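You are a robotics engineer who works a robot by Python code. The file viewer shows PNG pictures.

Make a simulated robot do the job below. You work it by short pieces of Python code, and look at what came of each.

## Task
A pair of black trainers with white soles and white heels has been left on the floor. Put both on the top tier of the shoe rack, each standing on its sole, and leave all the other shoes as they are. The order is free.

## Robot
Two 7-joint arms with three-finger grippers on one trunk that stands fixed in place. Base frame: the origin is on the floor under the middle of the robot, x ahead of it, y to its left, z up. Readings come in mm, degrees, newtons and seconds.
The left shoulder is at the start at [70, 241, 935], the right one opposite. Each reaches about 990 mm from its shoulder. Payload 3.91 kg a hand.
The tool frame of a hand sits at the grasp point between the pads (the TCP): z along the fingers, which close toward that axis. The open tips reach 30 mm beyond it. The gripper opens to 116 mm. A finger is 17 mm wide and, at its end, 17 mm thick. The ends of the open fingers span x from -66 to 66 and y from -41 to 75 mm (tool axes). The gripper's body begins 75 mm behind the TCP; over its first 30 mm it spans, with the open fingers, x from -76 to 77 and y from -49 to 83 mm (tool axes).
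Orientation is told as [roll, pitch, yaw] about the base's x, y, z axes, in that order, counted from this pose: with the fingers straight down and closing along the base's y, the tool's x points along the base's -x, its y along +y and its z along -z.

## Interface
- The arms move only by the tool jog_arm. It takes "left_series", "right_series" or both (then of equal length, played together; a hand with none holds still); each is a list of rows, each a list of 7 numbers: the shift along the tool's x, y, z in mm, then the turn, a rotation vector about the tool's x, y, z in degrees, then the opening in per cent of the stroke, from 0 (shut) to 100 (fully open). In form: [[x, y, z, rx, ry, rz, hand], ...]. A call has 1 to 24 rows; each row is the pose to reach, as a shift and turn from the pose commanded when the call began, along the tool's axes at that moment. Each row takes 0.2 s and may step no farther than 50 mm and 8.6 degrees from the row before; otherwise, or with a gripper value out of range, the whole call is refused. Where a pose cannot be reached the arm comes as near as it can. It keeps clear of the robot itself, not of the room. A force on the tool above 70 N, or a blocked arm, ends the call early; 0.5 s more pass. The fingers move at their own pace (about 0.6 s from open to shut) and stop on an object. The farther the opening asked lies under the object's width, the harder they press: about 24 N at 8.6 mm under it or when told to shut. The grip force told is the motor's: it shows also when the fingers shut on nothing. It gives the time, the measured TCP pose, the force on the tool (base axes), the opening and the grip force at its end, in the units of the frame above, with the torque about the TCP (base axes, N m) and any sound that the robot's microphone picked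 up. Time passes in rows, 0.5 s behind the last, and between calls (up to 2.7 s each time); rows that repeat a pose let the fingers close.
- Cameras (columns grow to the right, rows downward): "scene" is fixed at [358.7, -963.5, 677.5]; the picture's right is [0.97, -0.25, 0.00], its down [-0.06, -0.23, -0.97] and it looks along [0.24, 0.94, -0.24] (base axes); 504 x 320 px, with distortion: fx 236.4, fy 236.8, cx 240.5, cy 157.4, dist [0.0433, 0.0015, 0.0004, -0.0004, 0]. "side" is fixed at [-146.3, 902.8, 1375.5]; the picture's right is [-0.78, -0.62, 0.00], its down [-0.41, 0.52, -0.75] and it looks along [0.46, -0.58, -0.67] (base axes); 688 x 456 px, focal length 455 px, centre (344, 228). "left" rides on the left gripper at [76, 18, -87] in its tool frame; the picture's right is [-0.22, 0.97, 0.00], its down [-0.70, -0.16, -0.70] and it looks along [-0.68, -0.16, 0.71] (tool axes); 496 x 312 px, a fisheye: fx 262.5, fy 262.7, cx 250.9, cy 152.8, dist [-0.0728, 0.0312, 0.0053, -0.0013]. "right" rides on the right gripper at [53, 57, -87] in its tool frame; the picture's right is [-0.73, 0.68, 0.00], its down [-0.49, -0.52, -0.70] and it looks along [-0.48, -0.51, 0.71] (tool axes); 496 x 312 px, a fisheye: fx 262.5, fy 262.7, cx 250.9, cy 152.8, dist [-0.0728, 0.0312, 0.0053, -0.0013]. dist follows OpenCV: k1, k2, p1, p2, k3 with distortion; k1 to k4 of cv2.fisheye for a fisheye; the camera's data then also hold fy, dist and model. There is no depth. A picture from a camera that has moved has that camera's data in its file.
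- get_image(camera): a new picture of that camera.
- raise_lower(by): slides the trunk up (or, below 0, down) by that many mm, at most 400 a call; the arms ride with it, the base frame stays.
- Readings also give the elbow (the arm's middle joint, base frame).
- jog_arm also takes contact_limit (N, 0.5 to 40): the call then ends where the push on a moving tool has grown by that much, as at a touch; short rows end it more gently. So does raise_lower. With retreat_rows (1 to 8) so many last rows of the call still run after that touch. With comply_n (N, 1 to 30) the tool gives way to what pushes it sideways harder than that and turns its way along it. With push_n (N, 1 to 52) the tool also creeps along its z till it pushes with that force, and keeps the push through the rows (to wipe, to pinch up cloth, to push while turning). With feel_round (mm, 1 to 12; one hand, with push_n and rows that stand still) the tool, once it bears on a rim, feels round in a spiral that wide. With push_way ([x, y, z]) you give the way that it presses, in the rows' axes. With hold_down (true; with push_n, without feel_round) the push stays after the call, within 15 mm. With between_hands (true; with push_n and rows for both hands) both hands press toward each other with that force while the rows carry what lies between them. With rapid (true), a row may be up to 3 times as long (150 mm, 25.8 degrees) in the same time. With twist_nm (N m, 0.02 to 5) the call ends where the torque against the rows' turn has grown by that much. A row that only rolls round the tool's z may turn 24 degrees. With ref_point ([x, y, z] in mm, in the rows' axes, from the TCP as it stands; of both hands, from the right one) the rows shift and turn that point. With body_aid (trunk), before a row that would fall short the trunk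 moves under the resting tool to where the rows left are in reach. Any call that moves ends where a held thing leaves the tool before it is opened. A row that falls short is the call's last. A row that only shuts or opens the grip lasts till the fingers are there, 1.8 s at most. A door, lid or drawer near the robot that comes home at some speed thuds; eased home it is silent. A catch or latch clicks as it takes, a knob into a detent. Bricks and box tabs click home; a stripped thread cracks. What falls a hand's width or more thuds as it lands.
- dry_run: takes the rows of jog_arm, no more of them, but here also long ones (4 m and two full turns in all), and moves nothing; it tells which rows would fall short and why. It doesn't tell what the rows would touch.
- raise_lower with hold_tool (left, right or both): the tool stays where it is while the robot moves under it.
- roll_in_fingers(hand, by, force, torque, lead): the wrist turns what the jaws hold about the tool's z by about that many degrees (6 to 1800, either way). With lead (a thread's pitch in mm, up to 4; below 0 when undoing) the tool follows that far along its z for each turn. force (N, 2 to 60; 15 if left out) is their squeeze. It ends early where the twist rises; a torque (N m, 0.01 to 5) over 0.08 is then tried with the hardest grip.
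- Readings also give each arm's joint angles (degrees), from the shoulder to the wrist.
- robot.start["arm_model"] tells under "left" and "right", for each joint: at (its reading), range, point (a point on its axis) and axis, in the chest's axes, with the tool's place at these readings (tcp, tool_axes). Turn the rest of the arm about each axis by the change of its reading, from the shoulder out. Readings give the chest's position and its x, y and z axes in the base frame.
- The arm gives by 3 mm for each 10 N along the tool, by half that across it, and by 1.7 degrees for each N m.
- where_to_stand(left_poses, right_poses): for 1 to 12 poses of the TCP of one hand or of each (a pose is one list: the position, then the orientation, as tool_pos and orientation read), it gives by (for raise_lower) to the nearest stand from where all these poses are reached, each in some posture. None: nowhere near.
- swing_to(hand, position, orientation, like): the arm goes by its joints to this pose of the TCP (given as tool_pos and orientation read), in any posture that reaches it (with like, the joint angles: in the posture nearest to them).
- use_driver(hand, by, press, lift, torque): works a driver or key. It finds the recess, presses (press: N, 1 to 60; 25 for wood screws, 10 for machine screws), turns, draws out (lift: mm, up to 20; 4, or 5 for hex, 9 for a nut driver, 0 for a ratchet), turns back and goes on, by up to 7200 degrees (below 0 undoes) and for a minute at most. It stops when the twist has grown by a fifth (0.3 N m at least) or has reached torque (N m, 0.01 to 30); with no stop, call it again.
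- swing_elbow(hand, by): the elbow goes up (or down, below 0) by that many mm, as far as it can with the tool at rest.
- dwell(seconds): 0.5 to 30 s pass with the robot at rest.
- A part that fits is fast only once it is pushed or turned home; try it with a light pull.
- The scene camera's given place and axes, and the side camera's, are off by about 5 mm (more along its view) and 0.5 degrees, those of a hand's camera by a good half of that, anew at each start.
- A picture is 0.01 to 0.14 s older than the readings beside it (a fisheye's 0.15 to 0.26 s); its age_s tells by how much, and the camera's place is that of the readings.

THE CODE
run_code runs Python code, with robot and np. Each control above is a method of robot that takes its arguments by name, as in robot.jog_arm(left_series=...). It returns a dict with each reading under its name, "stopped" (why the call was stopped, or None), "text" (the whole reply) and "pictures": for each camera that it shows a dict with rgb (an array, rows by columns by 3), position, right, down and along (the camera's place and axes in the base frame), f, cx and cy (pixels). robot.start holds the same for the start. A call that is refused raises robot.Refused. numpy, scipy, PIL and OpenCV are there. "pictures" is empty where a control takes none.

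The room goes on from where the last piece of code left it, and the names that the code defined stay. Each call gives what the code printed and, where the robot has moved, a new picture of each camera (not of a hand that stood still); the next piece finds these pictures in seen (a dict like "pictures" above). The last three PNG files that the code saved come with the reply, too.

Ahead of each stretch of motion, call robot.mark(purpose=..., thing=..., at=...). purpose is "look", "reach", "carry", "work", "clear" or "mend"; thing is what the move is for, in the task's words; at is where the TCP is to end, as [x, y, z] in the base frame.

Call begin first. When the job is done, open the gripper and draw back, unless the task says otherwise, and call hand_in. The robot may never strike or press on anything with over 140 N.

Request:
begin()

```text
The code runs in /workdir/runs/start0.
t: 0.0
left_tool_pos: [602.9, 401.5, 841.3]
left_orientation: [0.0, 0.0, 0.0]
left_contact_force: [0.0, -0.6, 1.0]
left_torque: [-0.01, -0.03, 0.01]
left_finger_gap: 116.0
left_finger_force: 0.0
left_joint angles: [153.0, 8.7, -14.1, 93.3, 17.5, -68.4, 3.0]
left_elbow: [263.5, 303.3, 1245.5]
right_tool_pos: [595.5, -219.5, 870.3]
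right_orientation: [0.0, 0.1, 0.0]
right_contact_force: [0.2, -0.1, 0.4]
right_torque: [0.0, 0.01, 0.02]
right_finger_gap: 116.1
right_finger_force: 0.0
right_joint angles: [157.9, 1.0, 3.8, 98.1, 16.6, -70.3, 23.9]
right_elbow: [239.5, -243.1, 1265.5]
trunk travel left (down, up): [-472.0, 368.0]
chest position: [2.7, 0.3, 935.2]
chest axes: [[1.0, -0.0002, -0.0039], [0.0002, 1.0, -0.0006], [0.0039, 0.0006, 1.0]]
at 0 s; pictures: scene, right, left, side
```

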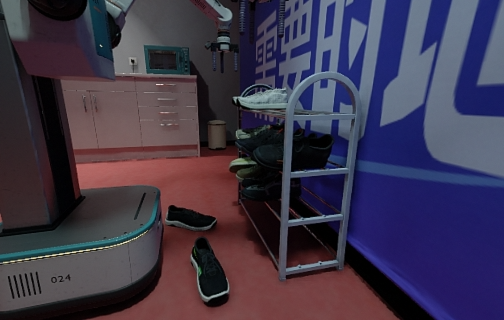

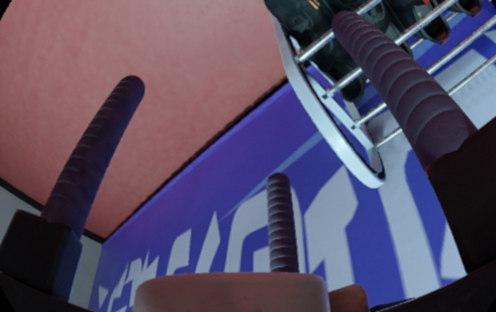

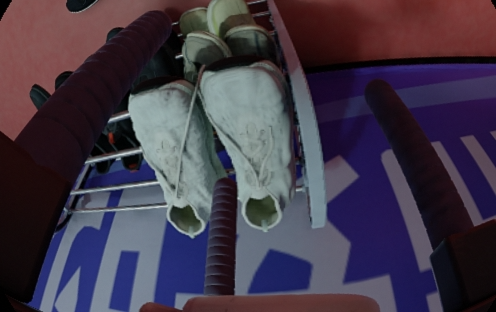

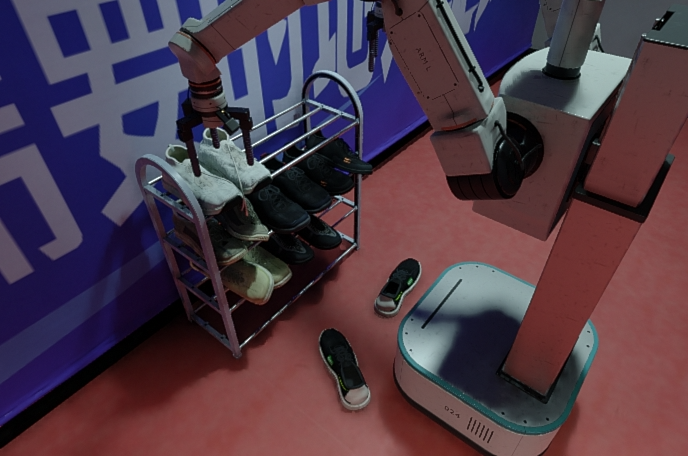

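```python
from PIL import Image
import cv2, os
print(robot.start.keys())
print(robot.start['arm_model'])
P=robot.start['pictures']
for k,v in P.items():
    print(k,{a:(b if a!='rgb' else b.shape) for a,b in v.items()})
def save(pic,name,box=None,s=3,gain=1.0,gamma=1.0,grid=False):
    im=pic['rgb'].astype(np.float32)/255
    im=(np.clip(im*gain,0,1)**gamma*255).astype(np.uint8)
    if box is None: box=(0,0,im.shape[1],im.shape[0])
    x0,y0,x1,y1=box
    im=cv2.resize(im[y0:y1,x0:x1],None,fx=s,fy=s,interpolation=cv2.INTER_CUBIC)
    im=np.ascontiguousarray(im)
    if grid:
        g=grid
        for x in range((x0//g+1)*g,x1,g):
            X=int((x-x0+0.5)*s); cv2.line(im,(X,0),(X,8),(255,255,0),1); cv2.putText(im,str(x),(X-12,20),0,0.4,(255,255,0),1)
            for y in range((y0//g+1)*g,y1,g):
                cv2.circle(im,(X,int((y-y0+0.5)*s)),1,(255,255,0),-1)
        for y in range((y0//g+1)*g,y1,g):
            Y=int((y-y0+0.5)*s); cv2.line(im,(0,Y),(8,Y),(255,255,0),1); cv2.putText(im,str(y),(10,Y+4),0,0.4,(255,255,0),1)
    Image.fromarray(im).save(name)
save(P['side'],'a.png',(300,240,450,420),6,1.3,0.6,10)
save(P['scene'],'b.png',(150,190,260,320),8,1.3,0.6,10)
save(P['side'],'c.png',(120,50,400,370),3,1.3,0.7,20)
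```

```text
dict_keys(['stopped', 'text', 't', 'left_tool_pos', 'left_orientation', 'left_contact_force', 'left_torque', 'left_finger_gap', 'left_finger_force', 'left_joint angles', 'left_elbow', 'right_tool_pos', 'right_orientation', 'right_contact_force', 'right_torque', 'right_finger_gap', 'right_finger_force', 'right_joint angles', 'right_elbow', 'trunk travel left (down, up)', 'chest position', 'chest axes', 'pictures', 'arm_model'])
{'left': {'at': [153.0, 8.71, -14.11, 93.28, 17.5, -68.45, 2.95], 'range': [[-66.0, 170.0], [-23.0, 147.0], [-147.0, 147.0], [2.0, 144.0], [-164.0, 164.0], [-164.0, 164.0], [-172.0, 172.0]], 'point': [[66.3, 164.6, 0.7], [66.3, 240.5, 0.8], [115.8, 257.2, 98.8], [258.8, 304.1, 312.2], [377.4, 338.5, 275.2], [595.4, 400.0, 137.5], [595.8, 400.1, 82.5]], 'axis': [[0.0, -1.0, -0.0006], [-0.8928, -0.0003, 0.4504], [-0.4452, -0.1509, -0.8826], [-0.2838, 0.9587, -0.0207], [-0.8224, -0.2322, 0.5194], [-0.0486, -0.8651, 0.4993], [-0.0075, -0.0006, 1.0]], 'slides': [False, False, False, False, False, False, False], 'tcp': [597.1, 400.2, -87.5], 'tool_axes': [[-1.0, 0.0003, -0.0075], [0.0002, 1.0, 0.0006], [0.0075, 0.0006, -1.0]]}, 'right': {'at': [157.94, 1.02, 3.76, 98.1, 16.63, -70.28, 23.89], 'range': [[-66.0, 170.0], [-23.0, 147.0], [-147.0, 147.0], [2.0, 144.0], [-164.0, 164.0], [-164.0, 164.0], [-172.0, 172.0]], 'point': [[66.3, -165.6, 0.5], [66.3, -241.5, 0.5], [107.6, -243.6, 103.5], [234.1, -246.2, 332.0], [358.3, -238.0, 298.1], [587.6, -220.0, 166.3], [588.0, -220.0, 111.3]], 'axis': [[0.0, -1.0, -0.0006], [0.9282, 0.0002, -0.372], [0.372, -0.0183, 0.9281], [-0.0543, 0.9977, 0.0415], [0.865, 0.0678, -0.4972], [0.3541, -0.7917, -0.4978], [0.0069, 0.0001, -1.0]], 'slides': [False, False, False, False, False, False, False], 'tcp': [589.2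, -220.0, -58.7], 'tool_axes': [[-1.0, 0.0, -0.0069], [0.0, 1.0, 0.0001], [0.0069, 0.0001, -1.0]]}}
scene {'position': array([ 358.7, -963.5,  677.5]), 'right': array([ 0.9695, -0.2451,  0.    ]), 'down': array([-0.0578, -0.2288, -0.9718]), 'along': array([ 0.2382,  0.9421, -0.236 ]), 'f': 236.4, 'cx': 240.5, 'cy': 157.4, 'fy': 236.8, 'dist': array([ 0.0433,  0.0015,  0.0004, -0.0004,  0.    ]), 'model': 'radial', 'age_s': 0.019, 'rgb': (320, 504, 3)}
right {'position': array([ 544. , -162.3,  958.6]), 'right': array([0.7328, 0.6805, 0.    ]), 'down': array([ 0.4863, -0.5237,  0.6995]), 'along': array([ 0.476 , -0.5125, -0.7147]), 'f': 262.5, 'cx': 250.9, 'cy': 152.8, 'fy': 262.7, 'dist': array([-0.0728,  0.0312,  0.0053, -0.0013]), 'model': 'fisheye', 'age_s': 0.189, 'rgb': (312, 496, 3)}
left {'position': array([526.1, 418.5, 927.5]), 'right': array([ 2.253e-01,  9.743e-01, -8.000e-04]), 'down': array([ 0.6966, -0.1605,  0.6993]), 'along': array([ 0.6812, -0.1581, -0.7148]), 'f': 262.5, 'cx': 250.9, 'cy': 152.8, 'fy': 262.7, 'dist': array([-0.0728,  0.0312,  0.0053, -0.0013]), 'model': 'fisheye', 'age_s': 0.221, 'rgb': (312, 496, 3)}
side {'position': array([-146.3,  902.8, 1375.5]), 'right': array([-0.7825, -0.6226,  0.    ]), 'down': array([-0.4144,  0.5208, -0.7464]), 'along': array([ 0.4647, -0.5841, -0.6655]), 'f': 454.7, 'cx': 344.0, 'cy': 228.0, 'age_s': 0.025, 'rgb': (456, 688, 3)}
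at 0 s; pictures: a.png, b.png, c.png
```

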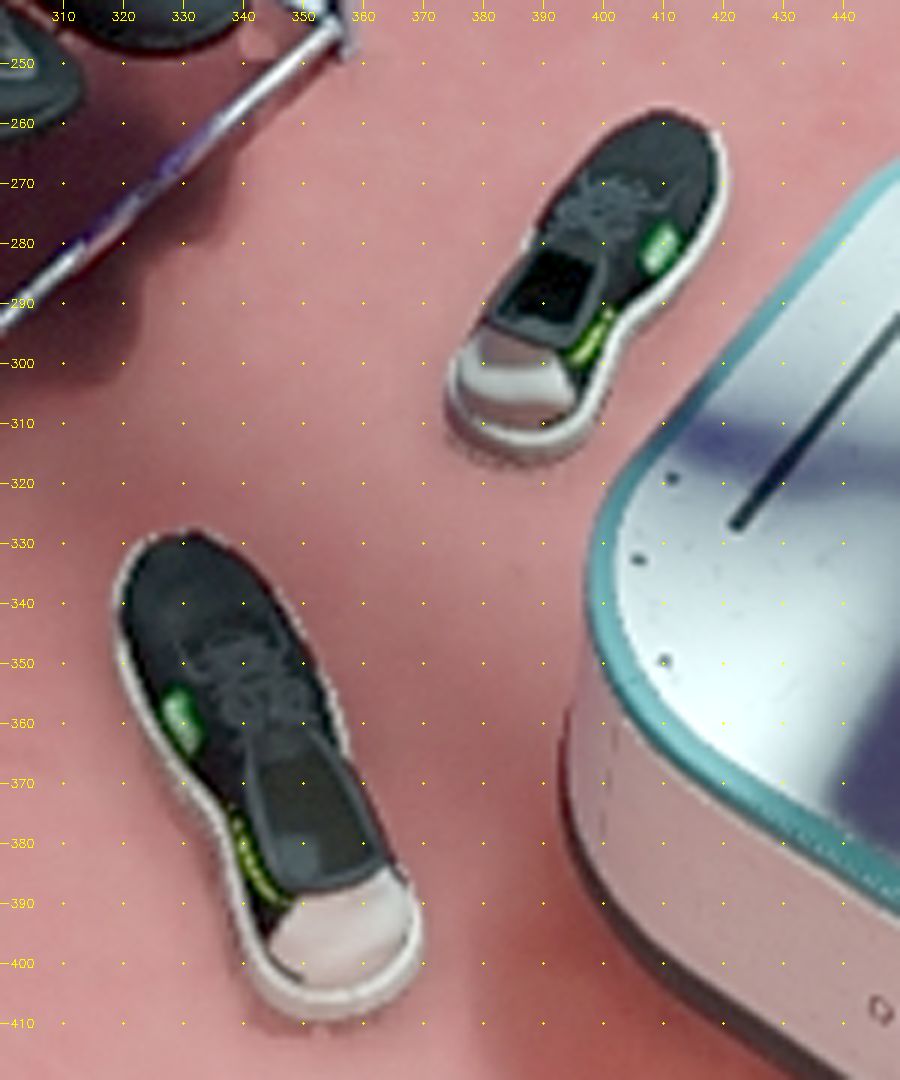

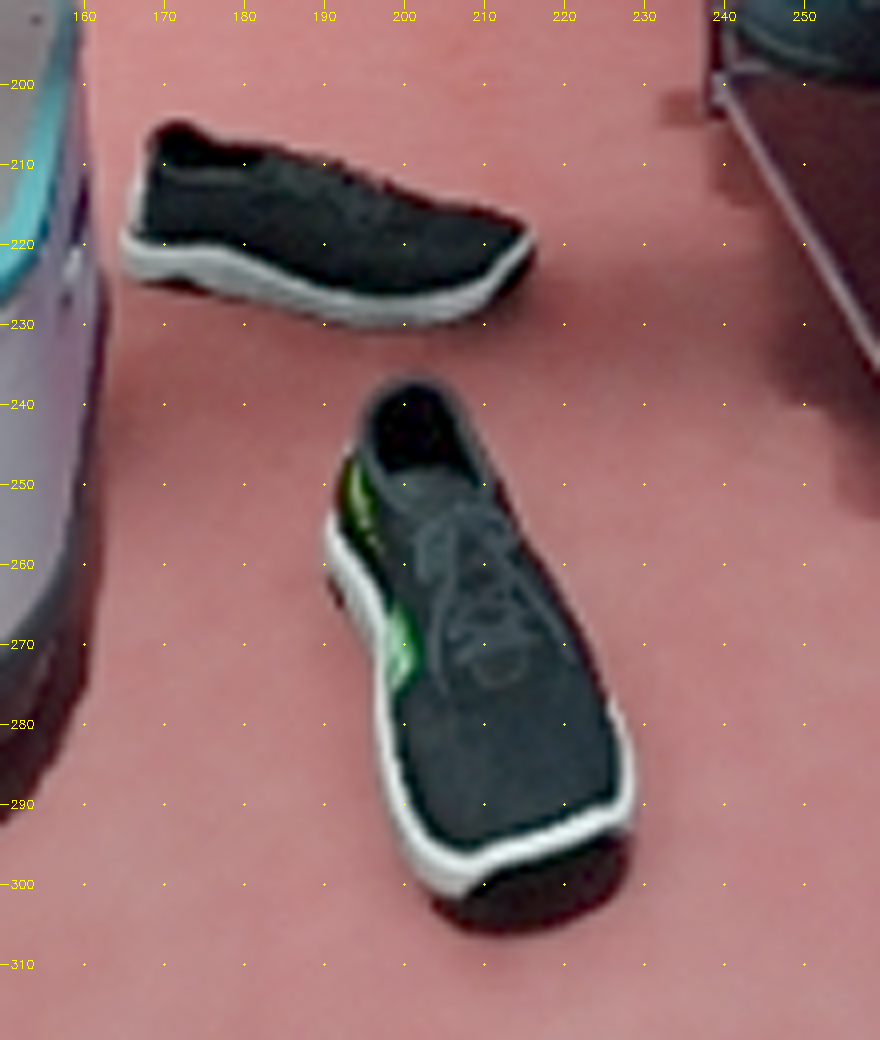

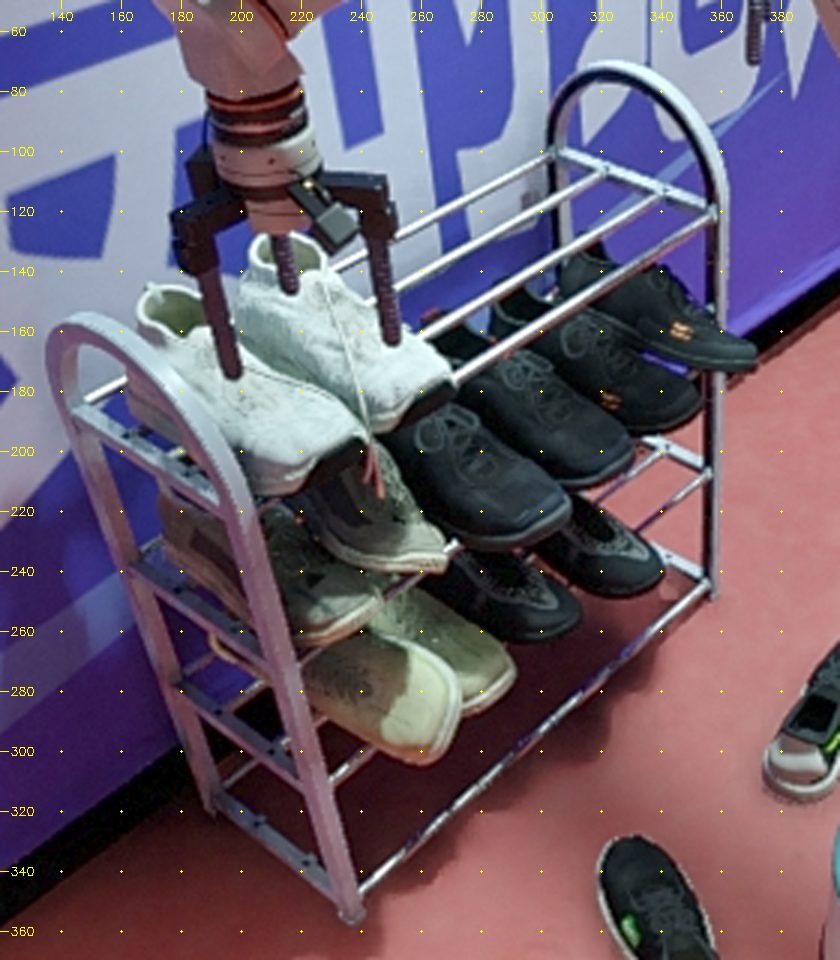

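```python
save(P['scene'],'a.png',(220,60,380,290),5,1.3,0.7,10)
save(P['left'],'b.png',None,2,1.3,0.7,20)
save(P['right'],'c.png',None,2,1.3,0.7,20)
def ray(pic,u,v):
    K=np.array([[pic['f'],0,pic['cx']],[0,pic.get('fy',pic['f']),pic['cy']],[0,0,1.]])
    p=np.array([[[u,v]]],float)
    m=pic.get('model')
    if m=='fisheye': q=cv2.fisheye.undistortPoints(p,K,np.array(pic['dist'],float))[0,0]
    elif m: q=cv2.undistortPoints(p,K,np.array(pic['dist'],float))[0,0]
    else: q=np.array([(u-K[0,2])/K[0,0],(v-K[1,2])/K[1,1]])
    d=q[0]*np.array(pic['right'])+q[1]*np.array(pic['down'])+np.array(pic['along'])
    return np.array(pic['position'],float),d/np.linalg.norm(d)
def onz(pic,u,v,z=0):
    o,d=ray(pic,u,v); return o+d*(z-o[2])/d[2]
def tri(*obs):
    A=np.zeros((3,3));b=np.zeros(3);rs=[ray(*o) for o in obs]
    for o,d in rs:
        M=np.eye(3)-np.outer(d,d);A+=M;b+=M@o
    p=np.linalg.solve(A,b)
    return p.round(1),[round(float(np.linalg.norm(np.cross(p-o,d))),1) for o,d in rs]
def proj(pic,pts):
    pts=np.atleast_2d(np.array(pts,float))-np.array(pic['position'])
    c=np.stack([pts@np.array(pic['right']),pts@np.array(pic['down']),pts@np.array(pic['along'])],1)
    K=np.array([[pic['f'],0,pic['cx']],[0,pic.get('fy',pic['f']),pic['cy']],[0,0,1.]])
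    m=pic.get('model')
    if m=='fisheye':
        r=np.hypot(c[:,0],c[:,1]); th=np.arctan2(r,c[:,2]); k=pic['dist']
        td=th*(1+k[0]*th**2+k[1]*th**4+k[2]*th**6+k[3]*th**8)
        return np.stack([K[0,0]*td*c[:,0]/r+K[0,2],K[1,1]*td*c[:,1]/r+K[1,2]],1)
    return cv2.projectPoints(c,np.zeros(3),np.zeros(3),K,np.array(pic['dist'],float) if m else None)[0][:,0]
np.set_printoptions(suppress=True,precision=1)
```

```text
at 0 s; pictures: a.png, b.png, c.png
```

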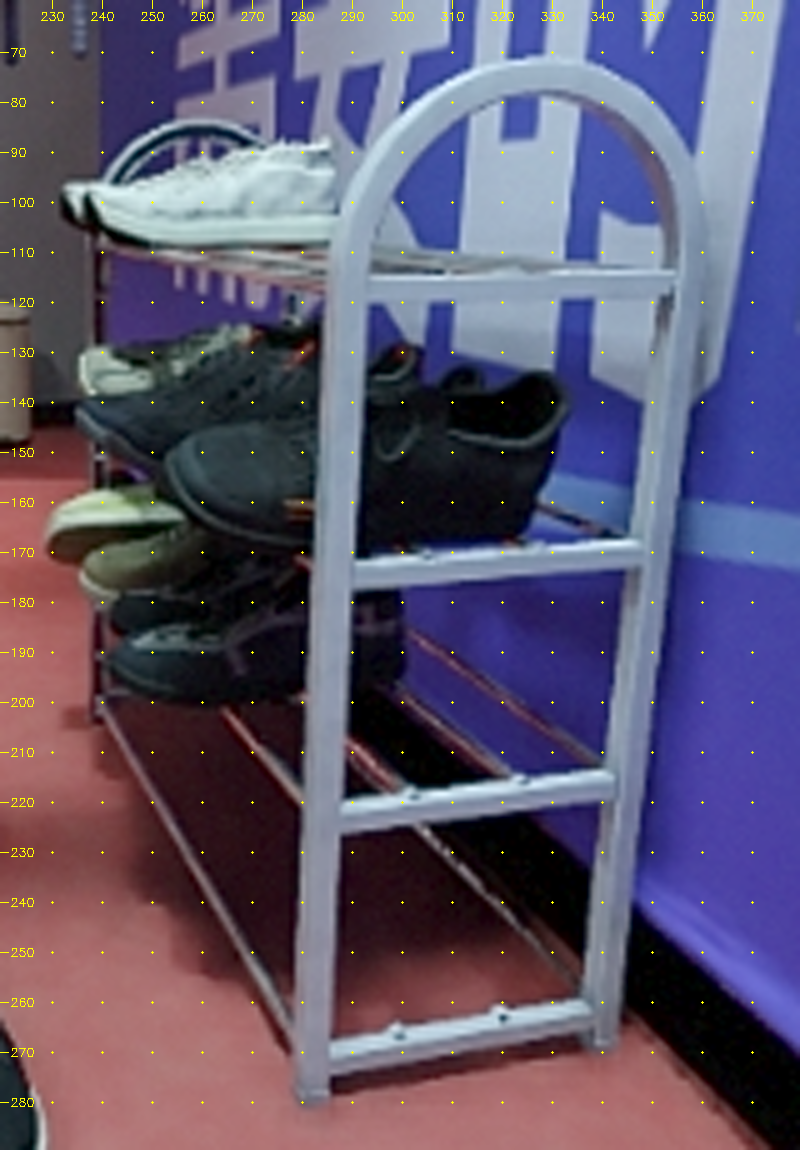

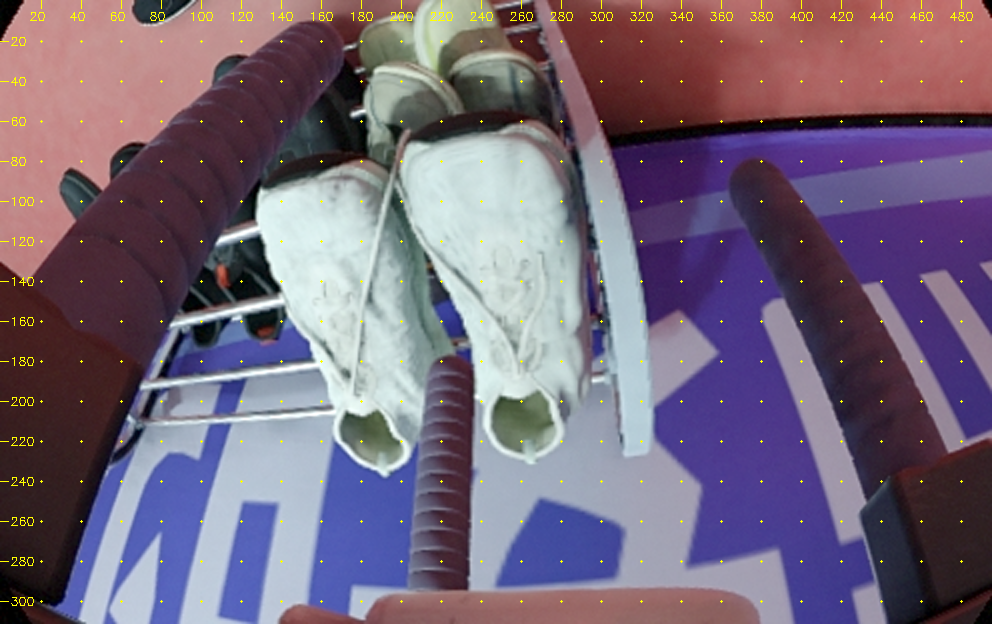

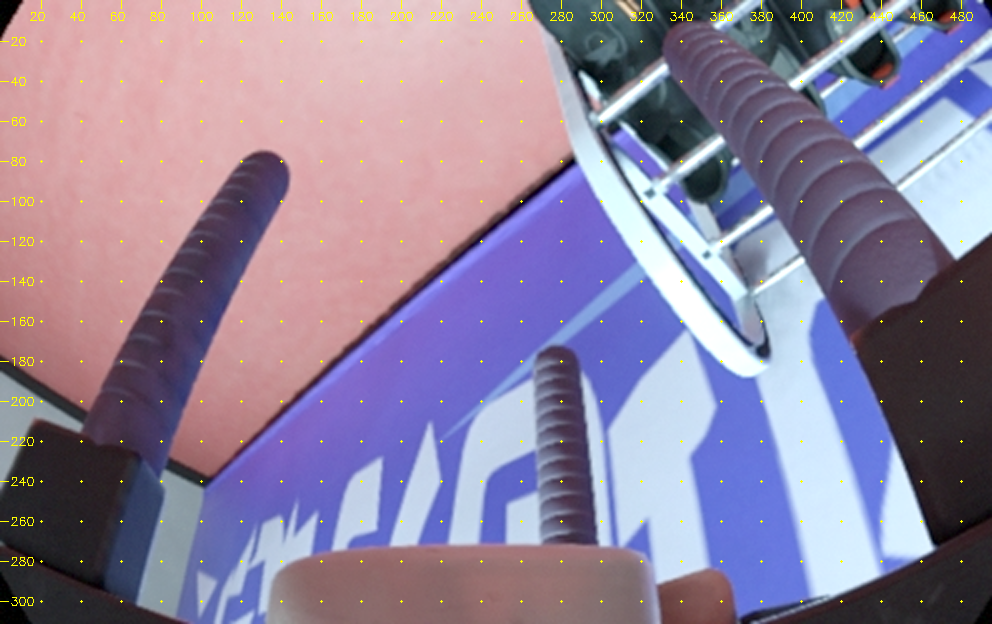

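```python
S,C,L,R=P['side'],P['scene'],P['left'],P['right']
print('feet',onz(S,237,357),onz(S,357,249),onz(S,190,321),onz(C,282,280),onz(C,340,269),onz(C,239,203))
print('foot RF',tri((S,357,249),(C,282,279)),'LF',tri((S,237,356),(C,239,203)))
print('bars right',tri((S,356,120),(R,297,61),(C,289,115)),tri((S,340,114),(R,326,95)),tri((S,322,107),(R,355,124)),tri((S,305,101),(R,374,147),(C,356,114)))
print('arch',tri((S,323,71),(C,328,71)))
for z in (600,):
  for n,(u,v) in dict(a=(272,176),b=(262,159),c=(245,150),d=(232,139),e=(148,182)).items(): print(n,onz(S,u,v,z))
# shoes
print('A toe',tri((S,412,258.5),(C,217,294)),'A heel top',tri((S,387,296),(C,201,236.5)), 'A tongue', tri((S,393,280.5),(C,203,248)))
print('B toe',tri((S,326,329),(C,213,222)),'B heel top',tri((S,356,387),(C,171,205)),'B tongue',tri((S,346,363),(C,184,209)))
for n,(u,v) in dict(heel=(385,316),r1=(401,306),r2=(420,273),l=(374,306)).items(): print('A',n,onz(S,u,v,0),onz(S,u,v,25))
for n,(u,v) in dict(heel=(358,410),r1=(370,395),r2=(355,354),l=(340,395),l2=(319,345)).items(): print('B',n,onz(S,u,v,0),onz(S,u,v,25))
print('base',onz(S,393,370,0),onz(C,160,260,0),onz(C,157,277,0),onz(C,163,230,50))
print('white',tri((S,215,128),(L,192,234)),tri((S,169,145),(L,265,229)), tri((S,260,184),(L,160,82),(C,238,99)))
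```

```text
feet [686.7 448.3   0. ] [ 685.3 -232.7    0. ] [938.  454.4   0. ] [ 707.2 -239.6    0. ] [ 963.7 -238.2    0. ] [712.8 478.2   0. ]
foot RF (array([ 698.8, -238.4,   -2.2]), [10.4, 10.4]) LF (array([696.3, 447.3,   9.1]), [10.4, 10.4])
bars right (array([ 701.3, -229.2,  620. ]), [6.6, 6.7, 11.9]) (array([ 778.2, -236.5,  607. ]), [0.0, 0.0]) (array([ 860.2, -232.6,  611. ]), [1.9, 1.9]) (array([ 948.5, -237.2,  614.6]), [9.8, 6.9, 16.2])
arch (array([ 840.6, -223.9,  760. ]), [8.7, 8.7])
a [703.9 174.2 600. ]
b [792.8 129.2 600. ]
c [872.6 126.7 600. ]
d [956.4 107.5 600. ]
e [963.  418.5 600. ]
A toe (array([ 448.1, -291.8,   44.5]), [0.6, 0.6]) A heel top (array([407.4, -28.1,  96.8]), [12.0, 12.0]) A tongue (array([ 420. , -103.6,   95.6]), [0.0, 0.0])
B toe (array([499.8, 191.2,  42.4]), [1.1, 1.1]) B heel top (array([274.5, 327.7, 101. ]), [8.9, 8.9]) B tongue (array([347.8, 277.8,  92.6]), [4.7, 4.7])
A heel [386.9 -13.3   0. ] [377.2   3.3  25. ]
A r1 [365.9 -90.1   0. ] [356.6 -72.   25. ]
A r2 [ 398.6 -281.6    0. ] [ 388.7 -260.    25. ]
A l [446.5 -26.    0. ] [435.7  -9.1  25. ]
B heel [245.6 339.6   0. ] [238.5 349.8  25. ]
B r1 [245.7 275.6   0. ] [238.5 287.   25. ]
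B r2 [375.5 185.6   0. ] [366.  198.6  25. ]
B l [321.2 335.8   0. ] [312.7 346.1  25. ]
B l2 [497.  235.8   0. ] [485.3 247.9  25. ]
base [237.9 155.    0. ] [242.1   0.4   0. ] [ 238.8 -102.1    0. ] [247.4 161.4  50. ]
white (array([737.8, 309.2, 806.7]), [1.0, 1.0]) (array([902.1, 355.2, 716.8]), [0.6, 0.6]) (array([644.4, 277.5, 668.6]), [11.5, 8.4, 19.1])
at 0 s; pictures: none, as the robot has not moved
```

```python
print('slot',tri((S,422,327),(C,144,194)),tri((S,461,280),(C,135,220)))
for uv in [(397,338),(399,352),(406,363),(420,374),(450,392),(402,319),(420,298),(445,269),(470,262)]: print(uv,onz(S,*uv,235))
print('wall',onz(C,365,285,0),onz(S,100,378,0),onz(S,400,150,0),onz(R,200,156,0),onz(L,400,57,0))
print(robot.where_to_stand(left_poses=[[325,298,65,0,0,-32],[325,298,300,0,0,-32]],right_poses=[[415,-100,65,0,0,-80],[415,-100,300,0,0,-80]])['text'])
print(robot.where_to_stand(left_poses=[[770,70,680,0,0,0],[770,70,760,0,0,0],[450,200,760,0,0,0],[325,298,65,0,0,-32]],right_poses=[[770,-80,680,0,0,0],[770,-80,760,0,0,0],[430,-100,760,0,0,0],[415,-100,65,0,0,-80]])['text'])
save(P['side'],'a.png',(380,0,688,456),2,1.3,0.7,20)
save(P['scene'],'b.png',(0,0,300,320),3,1.3,0.7,20)
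```

```text
slot (array([179.8, 125.4, 260.5]), [2.6, 2.6]) (array([ 179.5, -115.9,  257.6]), [4.3, 4.3])
(397, 338) [222.  187.4 235. ]
(399, 352) [191.  223.8 235. ]
(406, 363) [155.8 241.5 235. ]
(420, 374) [106.8 246.4 235. ]
(450, 392) [ 15.8 242.2 235. ]
(402, 319) [248.3 120.  235. ]
(420, 298) [248.5  14.3 235. ]
(445, 269) [ 248.3 -148.4  235. ]
(470, 262) [ 196.6 -232.   235. ]
wall [ 999.4 -332.8    0. ] [982.  784.8  -0. ] [  978.3 -1016.9     0. ] [ 1002.5 -1048.9     0. ] [999.7 955.5   0. ]
by: -200.0
by: None
at 0 s; pictures: scene, side, a.png, b.png
```

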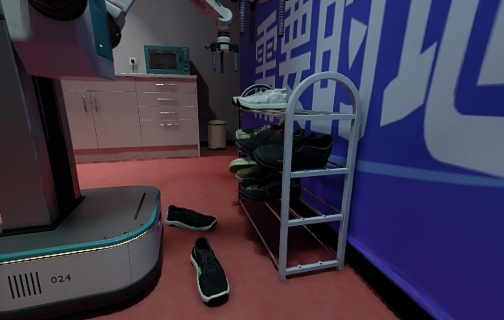

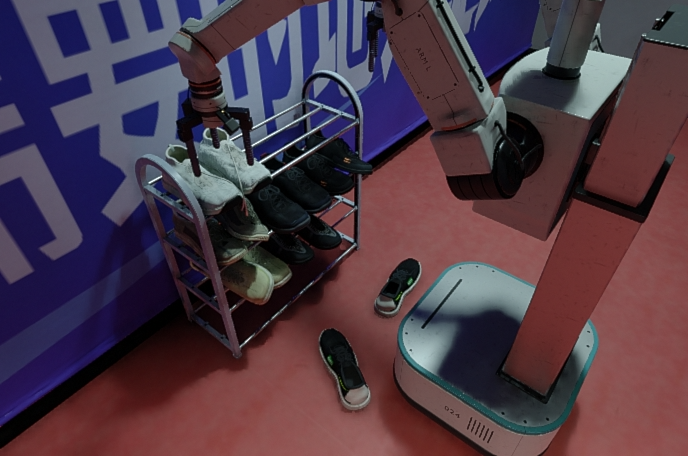

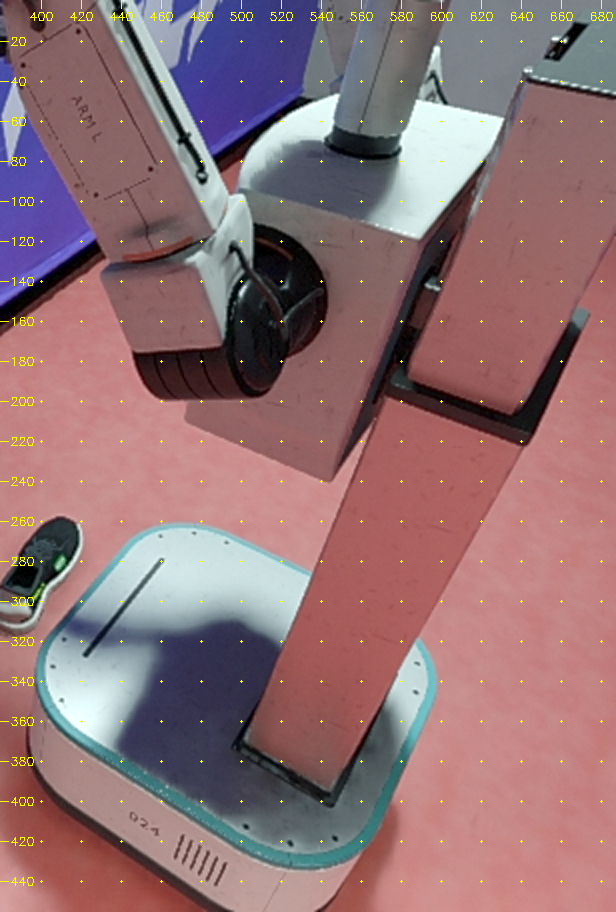

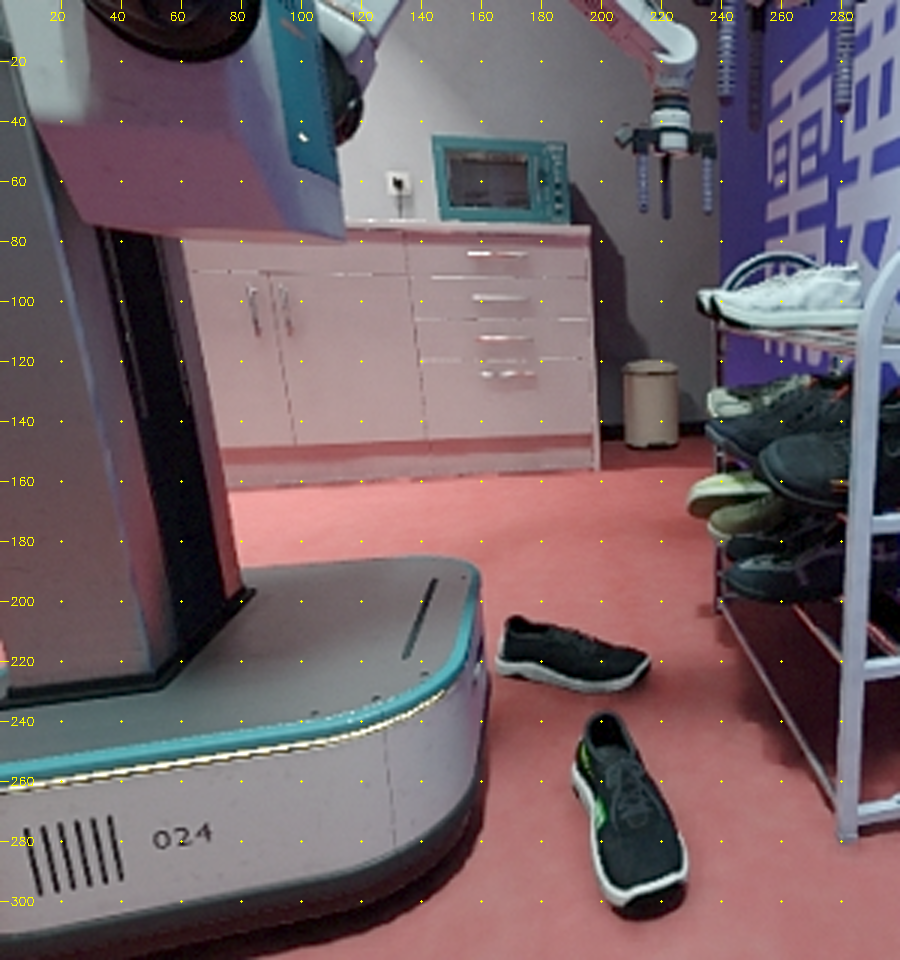

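```python
from scipy.spatial.transform import Rotation as Rot, Slerp
from scipy.interpolate import CubicSpline, PchipInterpolator
R0=np.diag([-1.,1,-1])
def Rm(o): return Rot.from_euler('xyz',o,degrees=True).as_matrix()@R0
def rows(cur,poses):
    p0=np.array(cur[:3],float);Rc=Rm(cur[3:6]);out=[]
    for q in poses:
        d=Rc.T@(np.array(q[:3],float)-p0); rv=Rot.from_matrix(Rc.T@Rm(q[3:6])).as_rotvec(degrees=True)
        out.append([*map(float,d),*map(float,rv),float(np.clip(q[6],0,100))])
    return out
def ease(n,a=0.25):
    t=np.linspace(0,1,2001); v=np.minimum(1,np.minimum(t,1-t)/a); s=np.cumsum(v); s/=s[-1]
    return np.interp(np.arange(1,n+1)/n,t,s)
def bez(ctrl,n,a=0.25):
    from math import comb
    c=np.array(ctrl,float);k=len(c)-1;t=np.linspace(0,1,400)
    B=sum(comb(k,i)*(t**i*(1-t)**(k-i))[:,None]*c[i] for i in range(k+1))
    d=np.diff(B,axis=0); l=np.r_[0,np.cumsum(np.sqrt((d[:,:3]**2).sum(1)+9*(d[:,3:6]**2).sum(1))+1e-9)];l/=l[-1]
    s=ease(n,a)
    return np.stack([np.interp(s,l,B[:,j]) for j in range(7)],1)
st=robot.start
cur={h:[*st[h+'_tool_pos'],*st[h+'_orientation'],100] for h in('left','right')}
AM=st['arm_model']
def fk(h,q):
    m=AM[h];T=np.eye(4);pts=[]
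    for i in range(7):
        a=np.array(m['axis'][i]);p=np.array(m['point'][i]);pts.append(T[:3,:3]@p+T[:3,3])
        Ri=Rot.from_rotvec(a/np.linalg.norm(a)*np.radians(q[i]-m['at'][i])).as_matrix()
        Ti=np.eye(4);Ti[:3,:3]=Ri;Ti[:3,3]=p-Ri@p;T=T@Ti
    return T[:3,:3]@np.array(m['tcp'])+T[:3,3],T[:3,:3]@np.array(m['tool_axes']).T,np.array(pts)
pl=bez([cur['left'],[400,330,820,0,0,-12,100],[320,303,480,0,0,-32,100]],16)
pr=bez([cur['right'],[440,-130,820,0,0,-28,100],[405,-85,480,0,0,-80,100]],16)
r=robot.dry_run(left_series=rows(cur['left'],pl),right_series=rows(cur['right'],pr));print(r.keys(),r['text'])
for yaw in(-80,100):
    print(robot.where_to_stand(right_poses=[[415,-100,65,0,0,yaw]])['text'])
print(robot.where_to_stand(left_poses=[[325,298,65,0,0,-32]])['text'])
print(robot.where_to_stand(left_poses=[[770,70,680,0,0,0],[770,70,760,0,0,0],[450,200,760,0,0,0]],right_poses=[[770,-80,680,0,0,0],[770,-80,760,0,0,0],[430,-100,760,0,0,0]])['text'])
```

```text
dict_keys(['stopped', 'text', 'right hand would fall short', 'pictures']) right hand would fall short: row 16 (row 16: the arm would meet the robot's body; short by 8.0 mm and 1.0 degrees; another posture of the arm reaches the last pose; with body_aid the robot looks for a place from which the rows are in reach)
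by: -200.0
by: -200.0
by: -100.0
by: 0.0
at 0 s; pictures: scene, side
```

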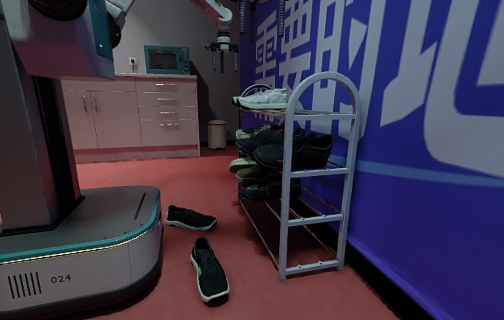

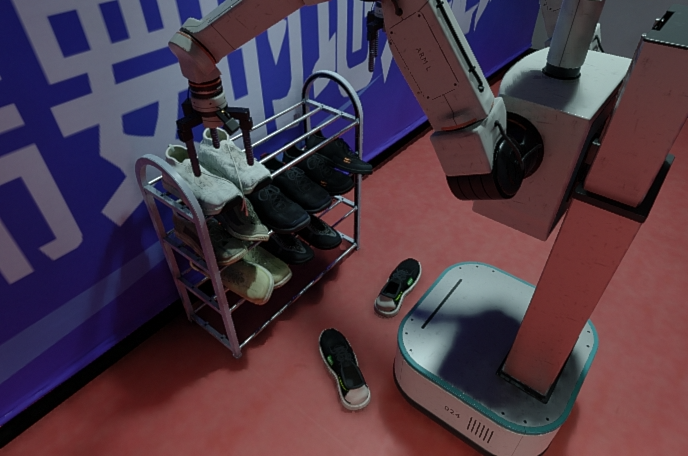

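```python
def jac(h,q):
    p,Rr,_=fk(h,q);J=np.zeros((6,7))
    for i in range(7):
        d=np.array(q,float);d[i]+=0.01;p2,R2,_=fk(h,d)
        J[:3,i]=(p2-p)/1000/np.radians(.01);J[3:,i]=0.3*Rot.from_matrix(R2@Rr.T).as_rotvec()/np.radians(.01)
    return J
def track(h,q,poses,chest,verbose=2):
    q=np.array(q,float)
    for k,ps in enumerate(poses):
        for it in range(25):
            p,Rr,pts=fk(h,q);e=np.r_[(np.array(ps[:3])-chest-p)/1000,0.3*Rot.from_matrix(Rm(ps[3:6])@Rr.T).as_rotvec()]
            if np.linalg.norm(e)<2e-4:break
            J=jac(h,q);dq=J.T@np.linalg.solve(J@J.T+1e-4*np.eye(6),e);q+=np.degrees(dq)*min(1,0.06/np.abs(dq).max())
        if k%verbose==verbose-1: print(h,np.array(ps[:6]),q,'elb',pts[3]+chest)
    return q
ch=np.array(st['chest position'])
track('left',st['left_joint angles'],pl,ch);track('right',st['right_joint angles'],pr,ch)
for h,ctrl in [('left',[[400,330,820,0,0,-12,100],[325,298,265,0,0,-32,100]]),('left',[[400,330,820,0,0,-12,100],[325,298,450,0,0,-32,100]]),
  ('right',[[440,-130,820,0,0,-28,100],[418,-105,265,0,0,-80,100]]),('right',[[440,-130,820,0,0,-28,100],[418,-105,460,0,0,-80,100]]),('right',[[440,-130,820,0,0,-28,100],[418,-105,520,0,0,-80,100]]),
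  ('right',[[440,-130,820,0,0,40,100],[418,-105,460,0,0,100,100]]),('left',[[440,0,820,0,0,-28,100],[418,-105,400,0,0,-80,100]])]:
    pp=bez([cur[h]]+ctrl,22)
    print(h,ctrl[-1],robot.dry_run(**{h+'_series':rows(cur[h],pp)})['text'])
```

```text
left [583.2 394.6 838.4   0.    0.   -1.2] [154.5   8.4 -14.1  97.2  16.4 -66.1   1.4] elb [ 253.5  302.7 1252.5]
left [526.6 374.7 820.    0.    0.   -5.1] [160.8   7.5 -14.1 110.1  12.6 -58.2  -3.5] elb [ 217.7  296.4 1271.9]
left [461.2 351.7 774.2   0.    0.  -10.8] [164.5   7.3 -13.8 124.4   6.7 -45.6 -10.3] elb [ 195.7  295.5 1281. ]
left [409.9 333.9 711.    0.    0.  -16.5] [161.5   8.3 -13.3 134.7  -0.3 -29.9 -17. ] elb [ 213.7  301.1 1272.9]
left [371.2 320.5 638.2   0.    0.  -21.9] [151.3   9.1 -12.4 140.1  -7.8 -11.9 -23.6] elb [ 270.8  306.2 1241.1]
left [342.  310.5 560.4   0.    0.  -27.1] [135.8   8.8 -10.6 140.4 -14.2   5.9 -29.7] elb [ 345.2  303.4 1176.5]
left [324.9 304.7 500.2   0.    0.  -30.8] [123.1   7.8  -9.  137.3 -17.4  16.9 -33.7] elb [ 392.5  295.6 1110.4]
left [320. 303. 480.   0.   0. -32.] [119.    7.3  -8.4 135.8 -18.2  19.9 -34.8] elb [ 404.7  292.3 1086.7]
right [ 578.8 -209.8  863.9    0.     0.1   -3.1] [158.6  -0.4   3.9 101.1  17.4 -68.   26.3] elb [ 232.8 -236.4 1269.2]
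right [ 533.9 -182.9  835.     0.     0.1  -13.2] [162.4  -4.9   5.  110.9  20.2 -60.2  33.2] elb [ 209.9 -206.7 1277.8]
right [ 487.4 -153.1  779.1    0.     0.   -27.3] [163.  -10.9   7.7 120.6  24.9 -48.7  41.5] elb [ 204.4 -167.2 1273.7]
right [ 454.4 -129.7  711.2    0.     0.   -41.2] [158.6 -16.1  10.8 126.4  30.5 -36.1  48.2] elb [ 226.5 -132.7 1254.3]
right [ 431.3 -111.4  637.1    0.     0.   -54.6] [149.6 -20.1  13.1 128.   36.4 -23.4  53.3] elb [ 269.7 -107.5 1218.4]
right [415.5 -96.8 559.5   0.    0.  -67.5] [137.1 -22.   13.8 125.8  41.8 -11.2  56.8] elb [ 322.9  -95.6 1164.7]
right [407.2 -87.7 500.    0.    0.  -76.9] [126.4 -21.9  13.3 121.8  44.9  -3.   59. ] elb [ 361.3  -96.1 1113.5]
right [405. -85. 480.   0.   0. -80.] [122.7 -21.7  13.  120.   45.7  -0.5  59.7] elb [ 372.6  -97.7 1094.7]
left [325, 298, 265, 0, 0, -32, 100] every row is in reach
left [325, 298, 450, 0, 0, -32, 100] every row is in reach
right [418, -105, 265, 0, 0, -80, 100] every row is in reach
right [418, -105, 460, 0, 0, -80, 100] every row is in reach
right [418, -105, 520, 0, 0, -80, 100] every row is in reach
right [418, -105, 460, 0, 0, 100, 100] every row is in reach
left [418, -105, 400, 0, 0, -80, 100] every row is in reach
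at 0 s; pictures: scene, side
```

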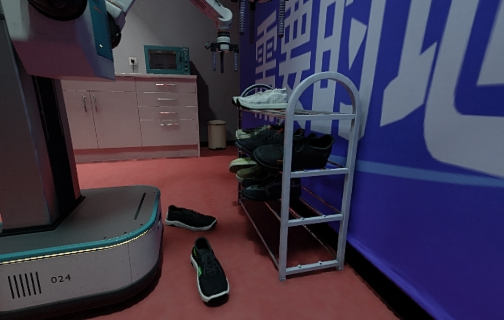

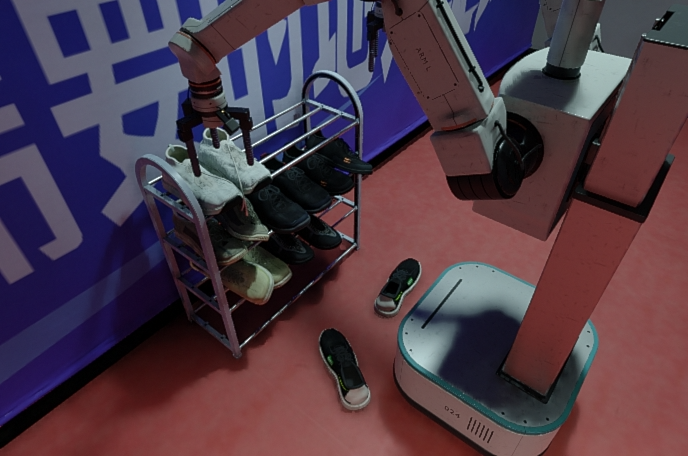

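```python
def ortho(pic,c,yaw,z,ext=(-40,320,-90,90),s=2.5,gain=1.3,gamma=0.6):
    a=np.radians(yaw);ex=np.array([np.cos(a),np.sin(a)]);ey=np.array([-np.sin(a),np.cos(a)])
    xs=np.arange(ext[0],ext[1],1/s);ys=np.arange(ext[3],ext[2],-1/s);X,Y=np.meshgrid(xs,ys)
    W=np.array(c)[None,None,:2]+X[...,None]*ex+Y[...,None]*ey
    uv=proj(pic,np.c_[W.reshape(-1,2),np.full(X.size,z)]).reshape(*X.shape,2).astype(np.float32)
    im=(np.clip(pic['rgb']/255*gain,0,1)**gamma*255).astype(np.uint8)
    o=cv2.remap(im,uv[...,0],uv[...,1],cv2.INTER_CUBIC)
    for x in range(int(np.ceil(ext[0]/20))*20,ext[1],20):
        for y in range(int(np.ceil(ext[2]/20))*20,ext[3],20):
            cv2.circle(o,(int((x-ext[0])*s),int((ext[3]-y)*s)),2 if y==0 or x==0 else 1,(255,255,0),-1)
        cv2.putText(o,str(x),(int((x-ext[0])*s)-10,10),0,0.35,(255,255,0))
    for y in range(int(np.ceil(ext[2]/20))*20,ext[3],20): cv2.putText(o,str(y),(2,int((ext[3]-y)*s)+3),0,0.35,(255,255,0))
    return o
Image.fromarray(np.vstack([ortho(S,(392,-5),-80,28),ortho(C,(392,-5),-80,28)])).save('a.png')
Image.fromarray(np.vstack([ortho(S,(248,345),-32,28),ortho(C,(248,345),-32,28)])).save('b.png')
for e in [[410,-95,265],[410,-95,330],[410,-95,400],[410,-95,460],[425,-95,400]]:
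    h='right';pp=bez([cur[h],[440,-150,820,0,0,-28,100],e+[0,0,-80,100]],22)
    print(h,e,robot.dry_run(**{h+'_series':rows(cur[h],pp)})['text'])
```

```text
right [410, -95, 265] every row is in reach
right [410, -95, 330] every row is in reach
right [410, -95, 400] every row is in reach
right [410, -95, 460] every row is in reach
right [425, -95, 400] every row is in reach
at 0 s; pictures: scene, side, a.png, b.png
```

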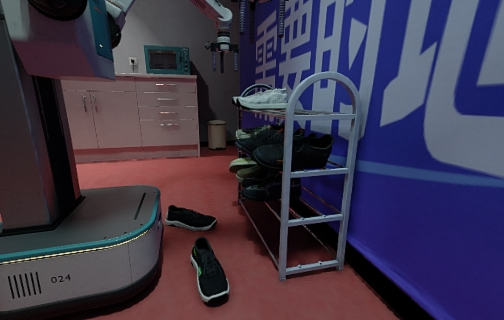

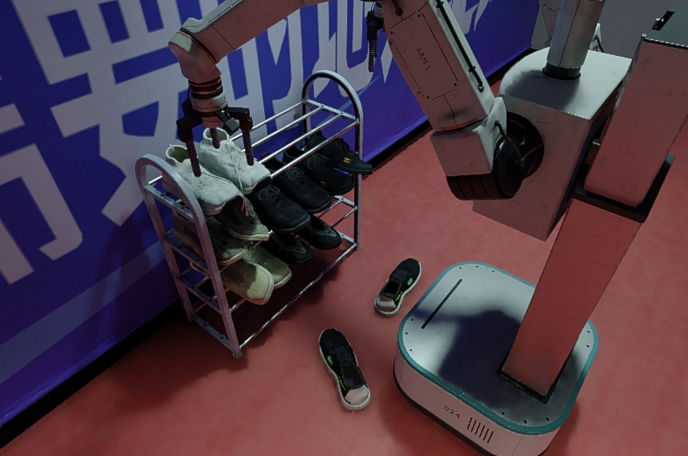

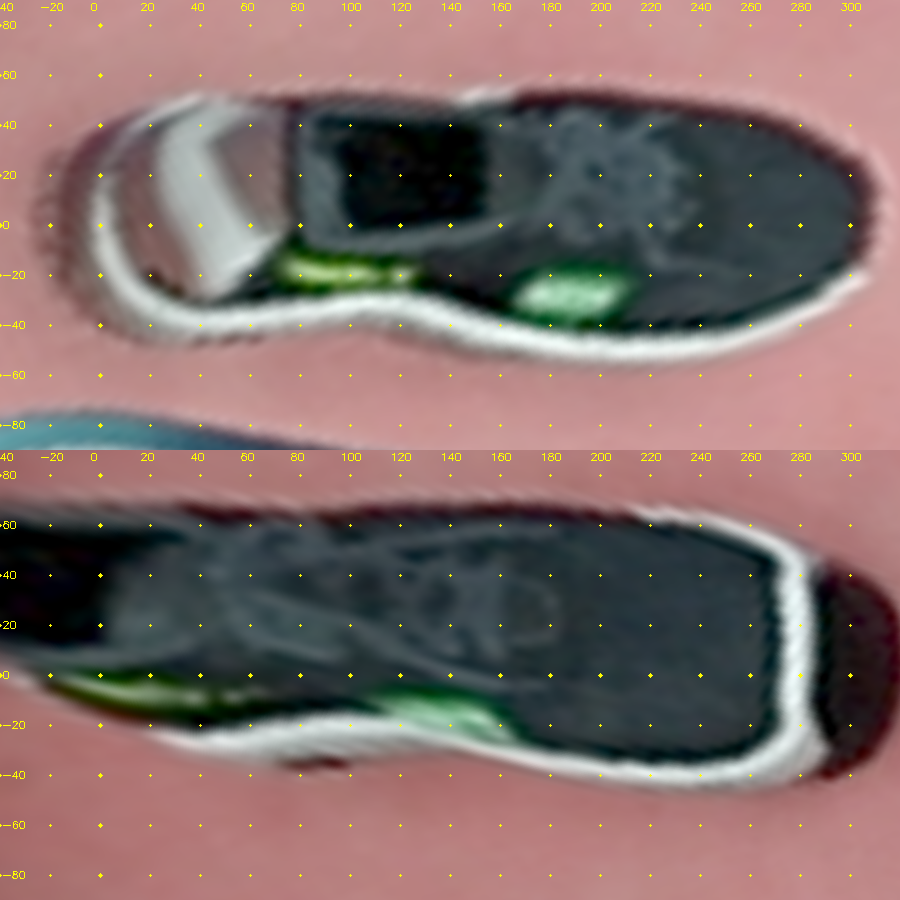

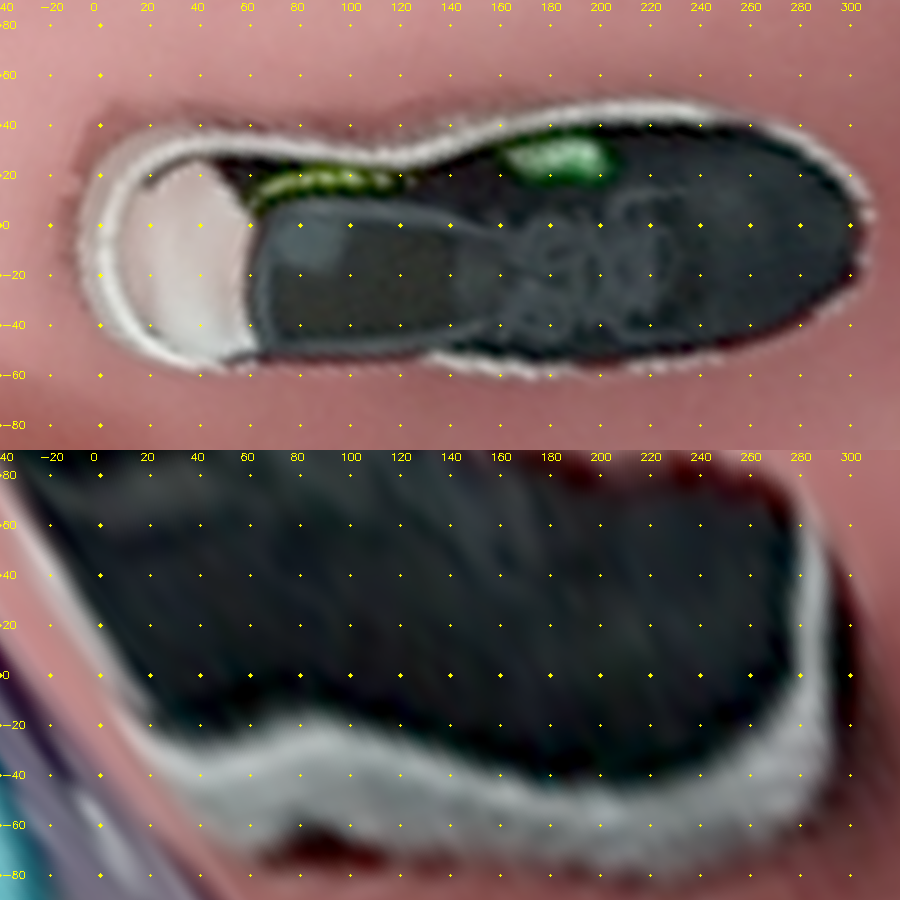

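```python
def show(r):
    print('stopped',r['stopped'],'t',r.get('t'))
    for k,v in r.items():
        if k not in('text','pictures','stopped','t','chest axes'): print(' ',k,v)
def go(left=None,right=None,check=True,**kw):
    global last
    a={}
    if left is not None:a['left_series']=rows(cur['left'],left)
    if right is not None:a['right_series']=rows(cur['right'],right)
    if check:
        t=robot.dry_run(**a)['text']
        if 'every row is in reach' not in t: print('DRY',t); raise RuntimeError(t)
    r=robot.jog_arm(**a,**kw);last=r
    for h,p in(('left',left),('right',right)):
        if p is not None:
            cur[h]=list(p[-1]) if not r['stopped'] else [*r[h+'_tool_pos'],*r[h+'_orientation'],p[-1][6]]
    show(r);return r
pl=bez([cur['left'],[400,320,820,0,0,-12,100],[303,284,450,0,0,-31,100]],18)
pr=bez([cur['right'],[440,-165,820,0,0,-28,100],[400,-97,450,0,0,-81,100]],18)
robot.mark(purpose='reach',thing='both black trainers',at=[312,277,70])
go(pl,pr);
```

```text
stopped None t 4.8
  left_tool_pos [302.8, 281.8, 452.1]
  left_orientation [-0.2, 0.0, -30.8]
  left_contact_force [-0.1, 0.9, -0.6]
  left_torque [-0.02, 0.03, 0.0]
  left_finger_gap 116.0
  left_finger_force 0.1
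  left_joint angles [113.4, 3.8, -6.0, 135.8, -17.4, 26.4, -33.5]
  left_elbow [423.9, 269.7, 1050.2]
  right_tool_pos [400.1, -97.6, 451.8]
  right_orientation [-0.2, 0.1, -80.8]
  right_contact_force [0.0, 0.4, 0.3]
  right_torque [0.0, -0.03, 0.0]
  right_finger_gap 116.1
  right_finger_force 0.0
  right_joint angles [117.8, -18.8, 11.8, 119.3, 27.3, 4.3, 73.5]
  right_elbow [393.5, -116.7, 1068.1]
  left joints allow a turn about the tool's z of [90.0, -330.0]
  right joints allow a turn about the tool's z of [280.0, -50.0]
  trunk travel left (down, up) [-472.0, 368.0]
  chest position [2.4, 0.6, 935.1]
at 5 s; pictures: scene, right, left, side
```

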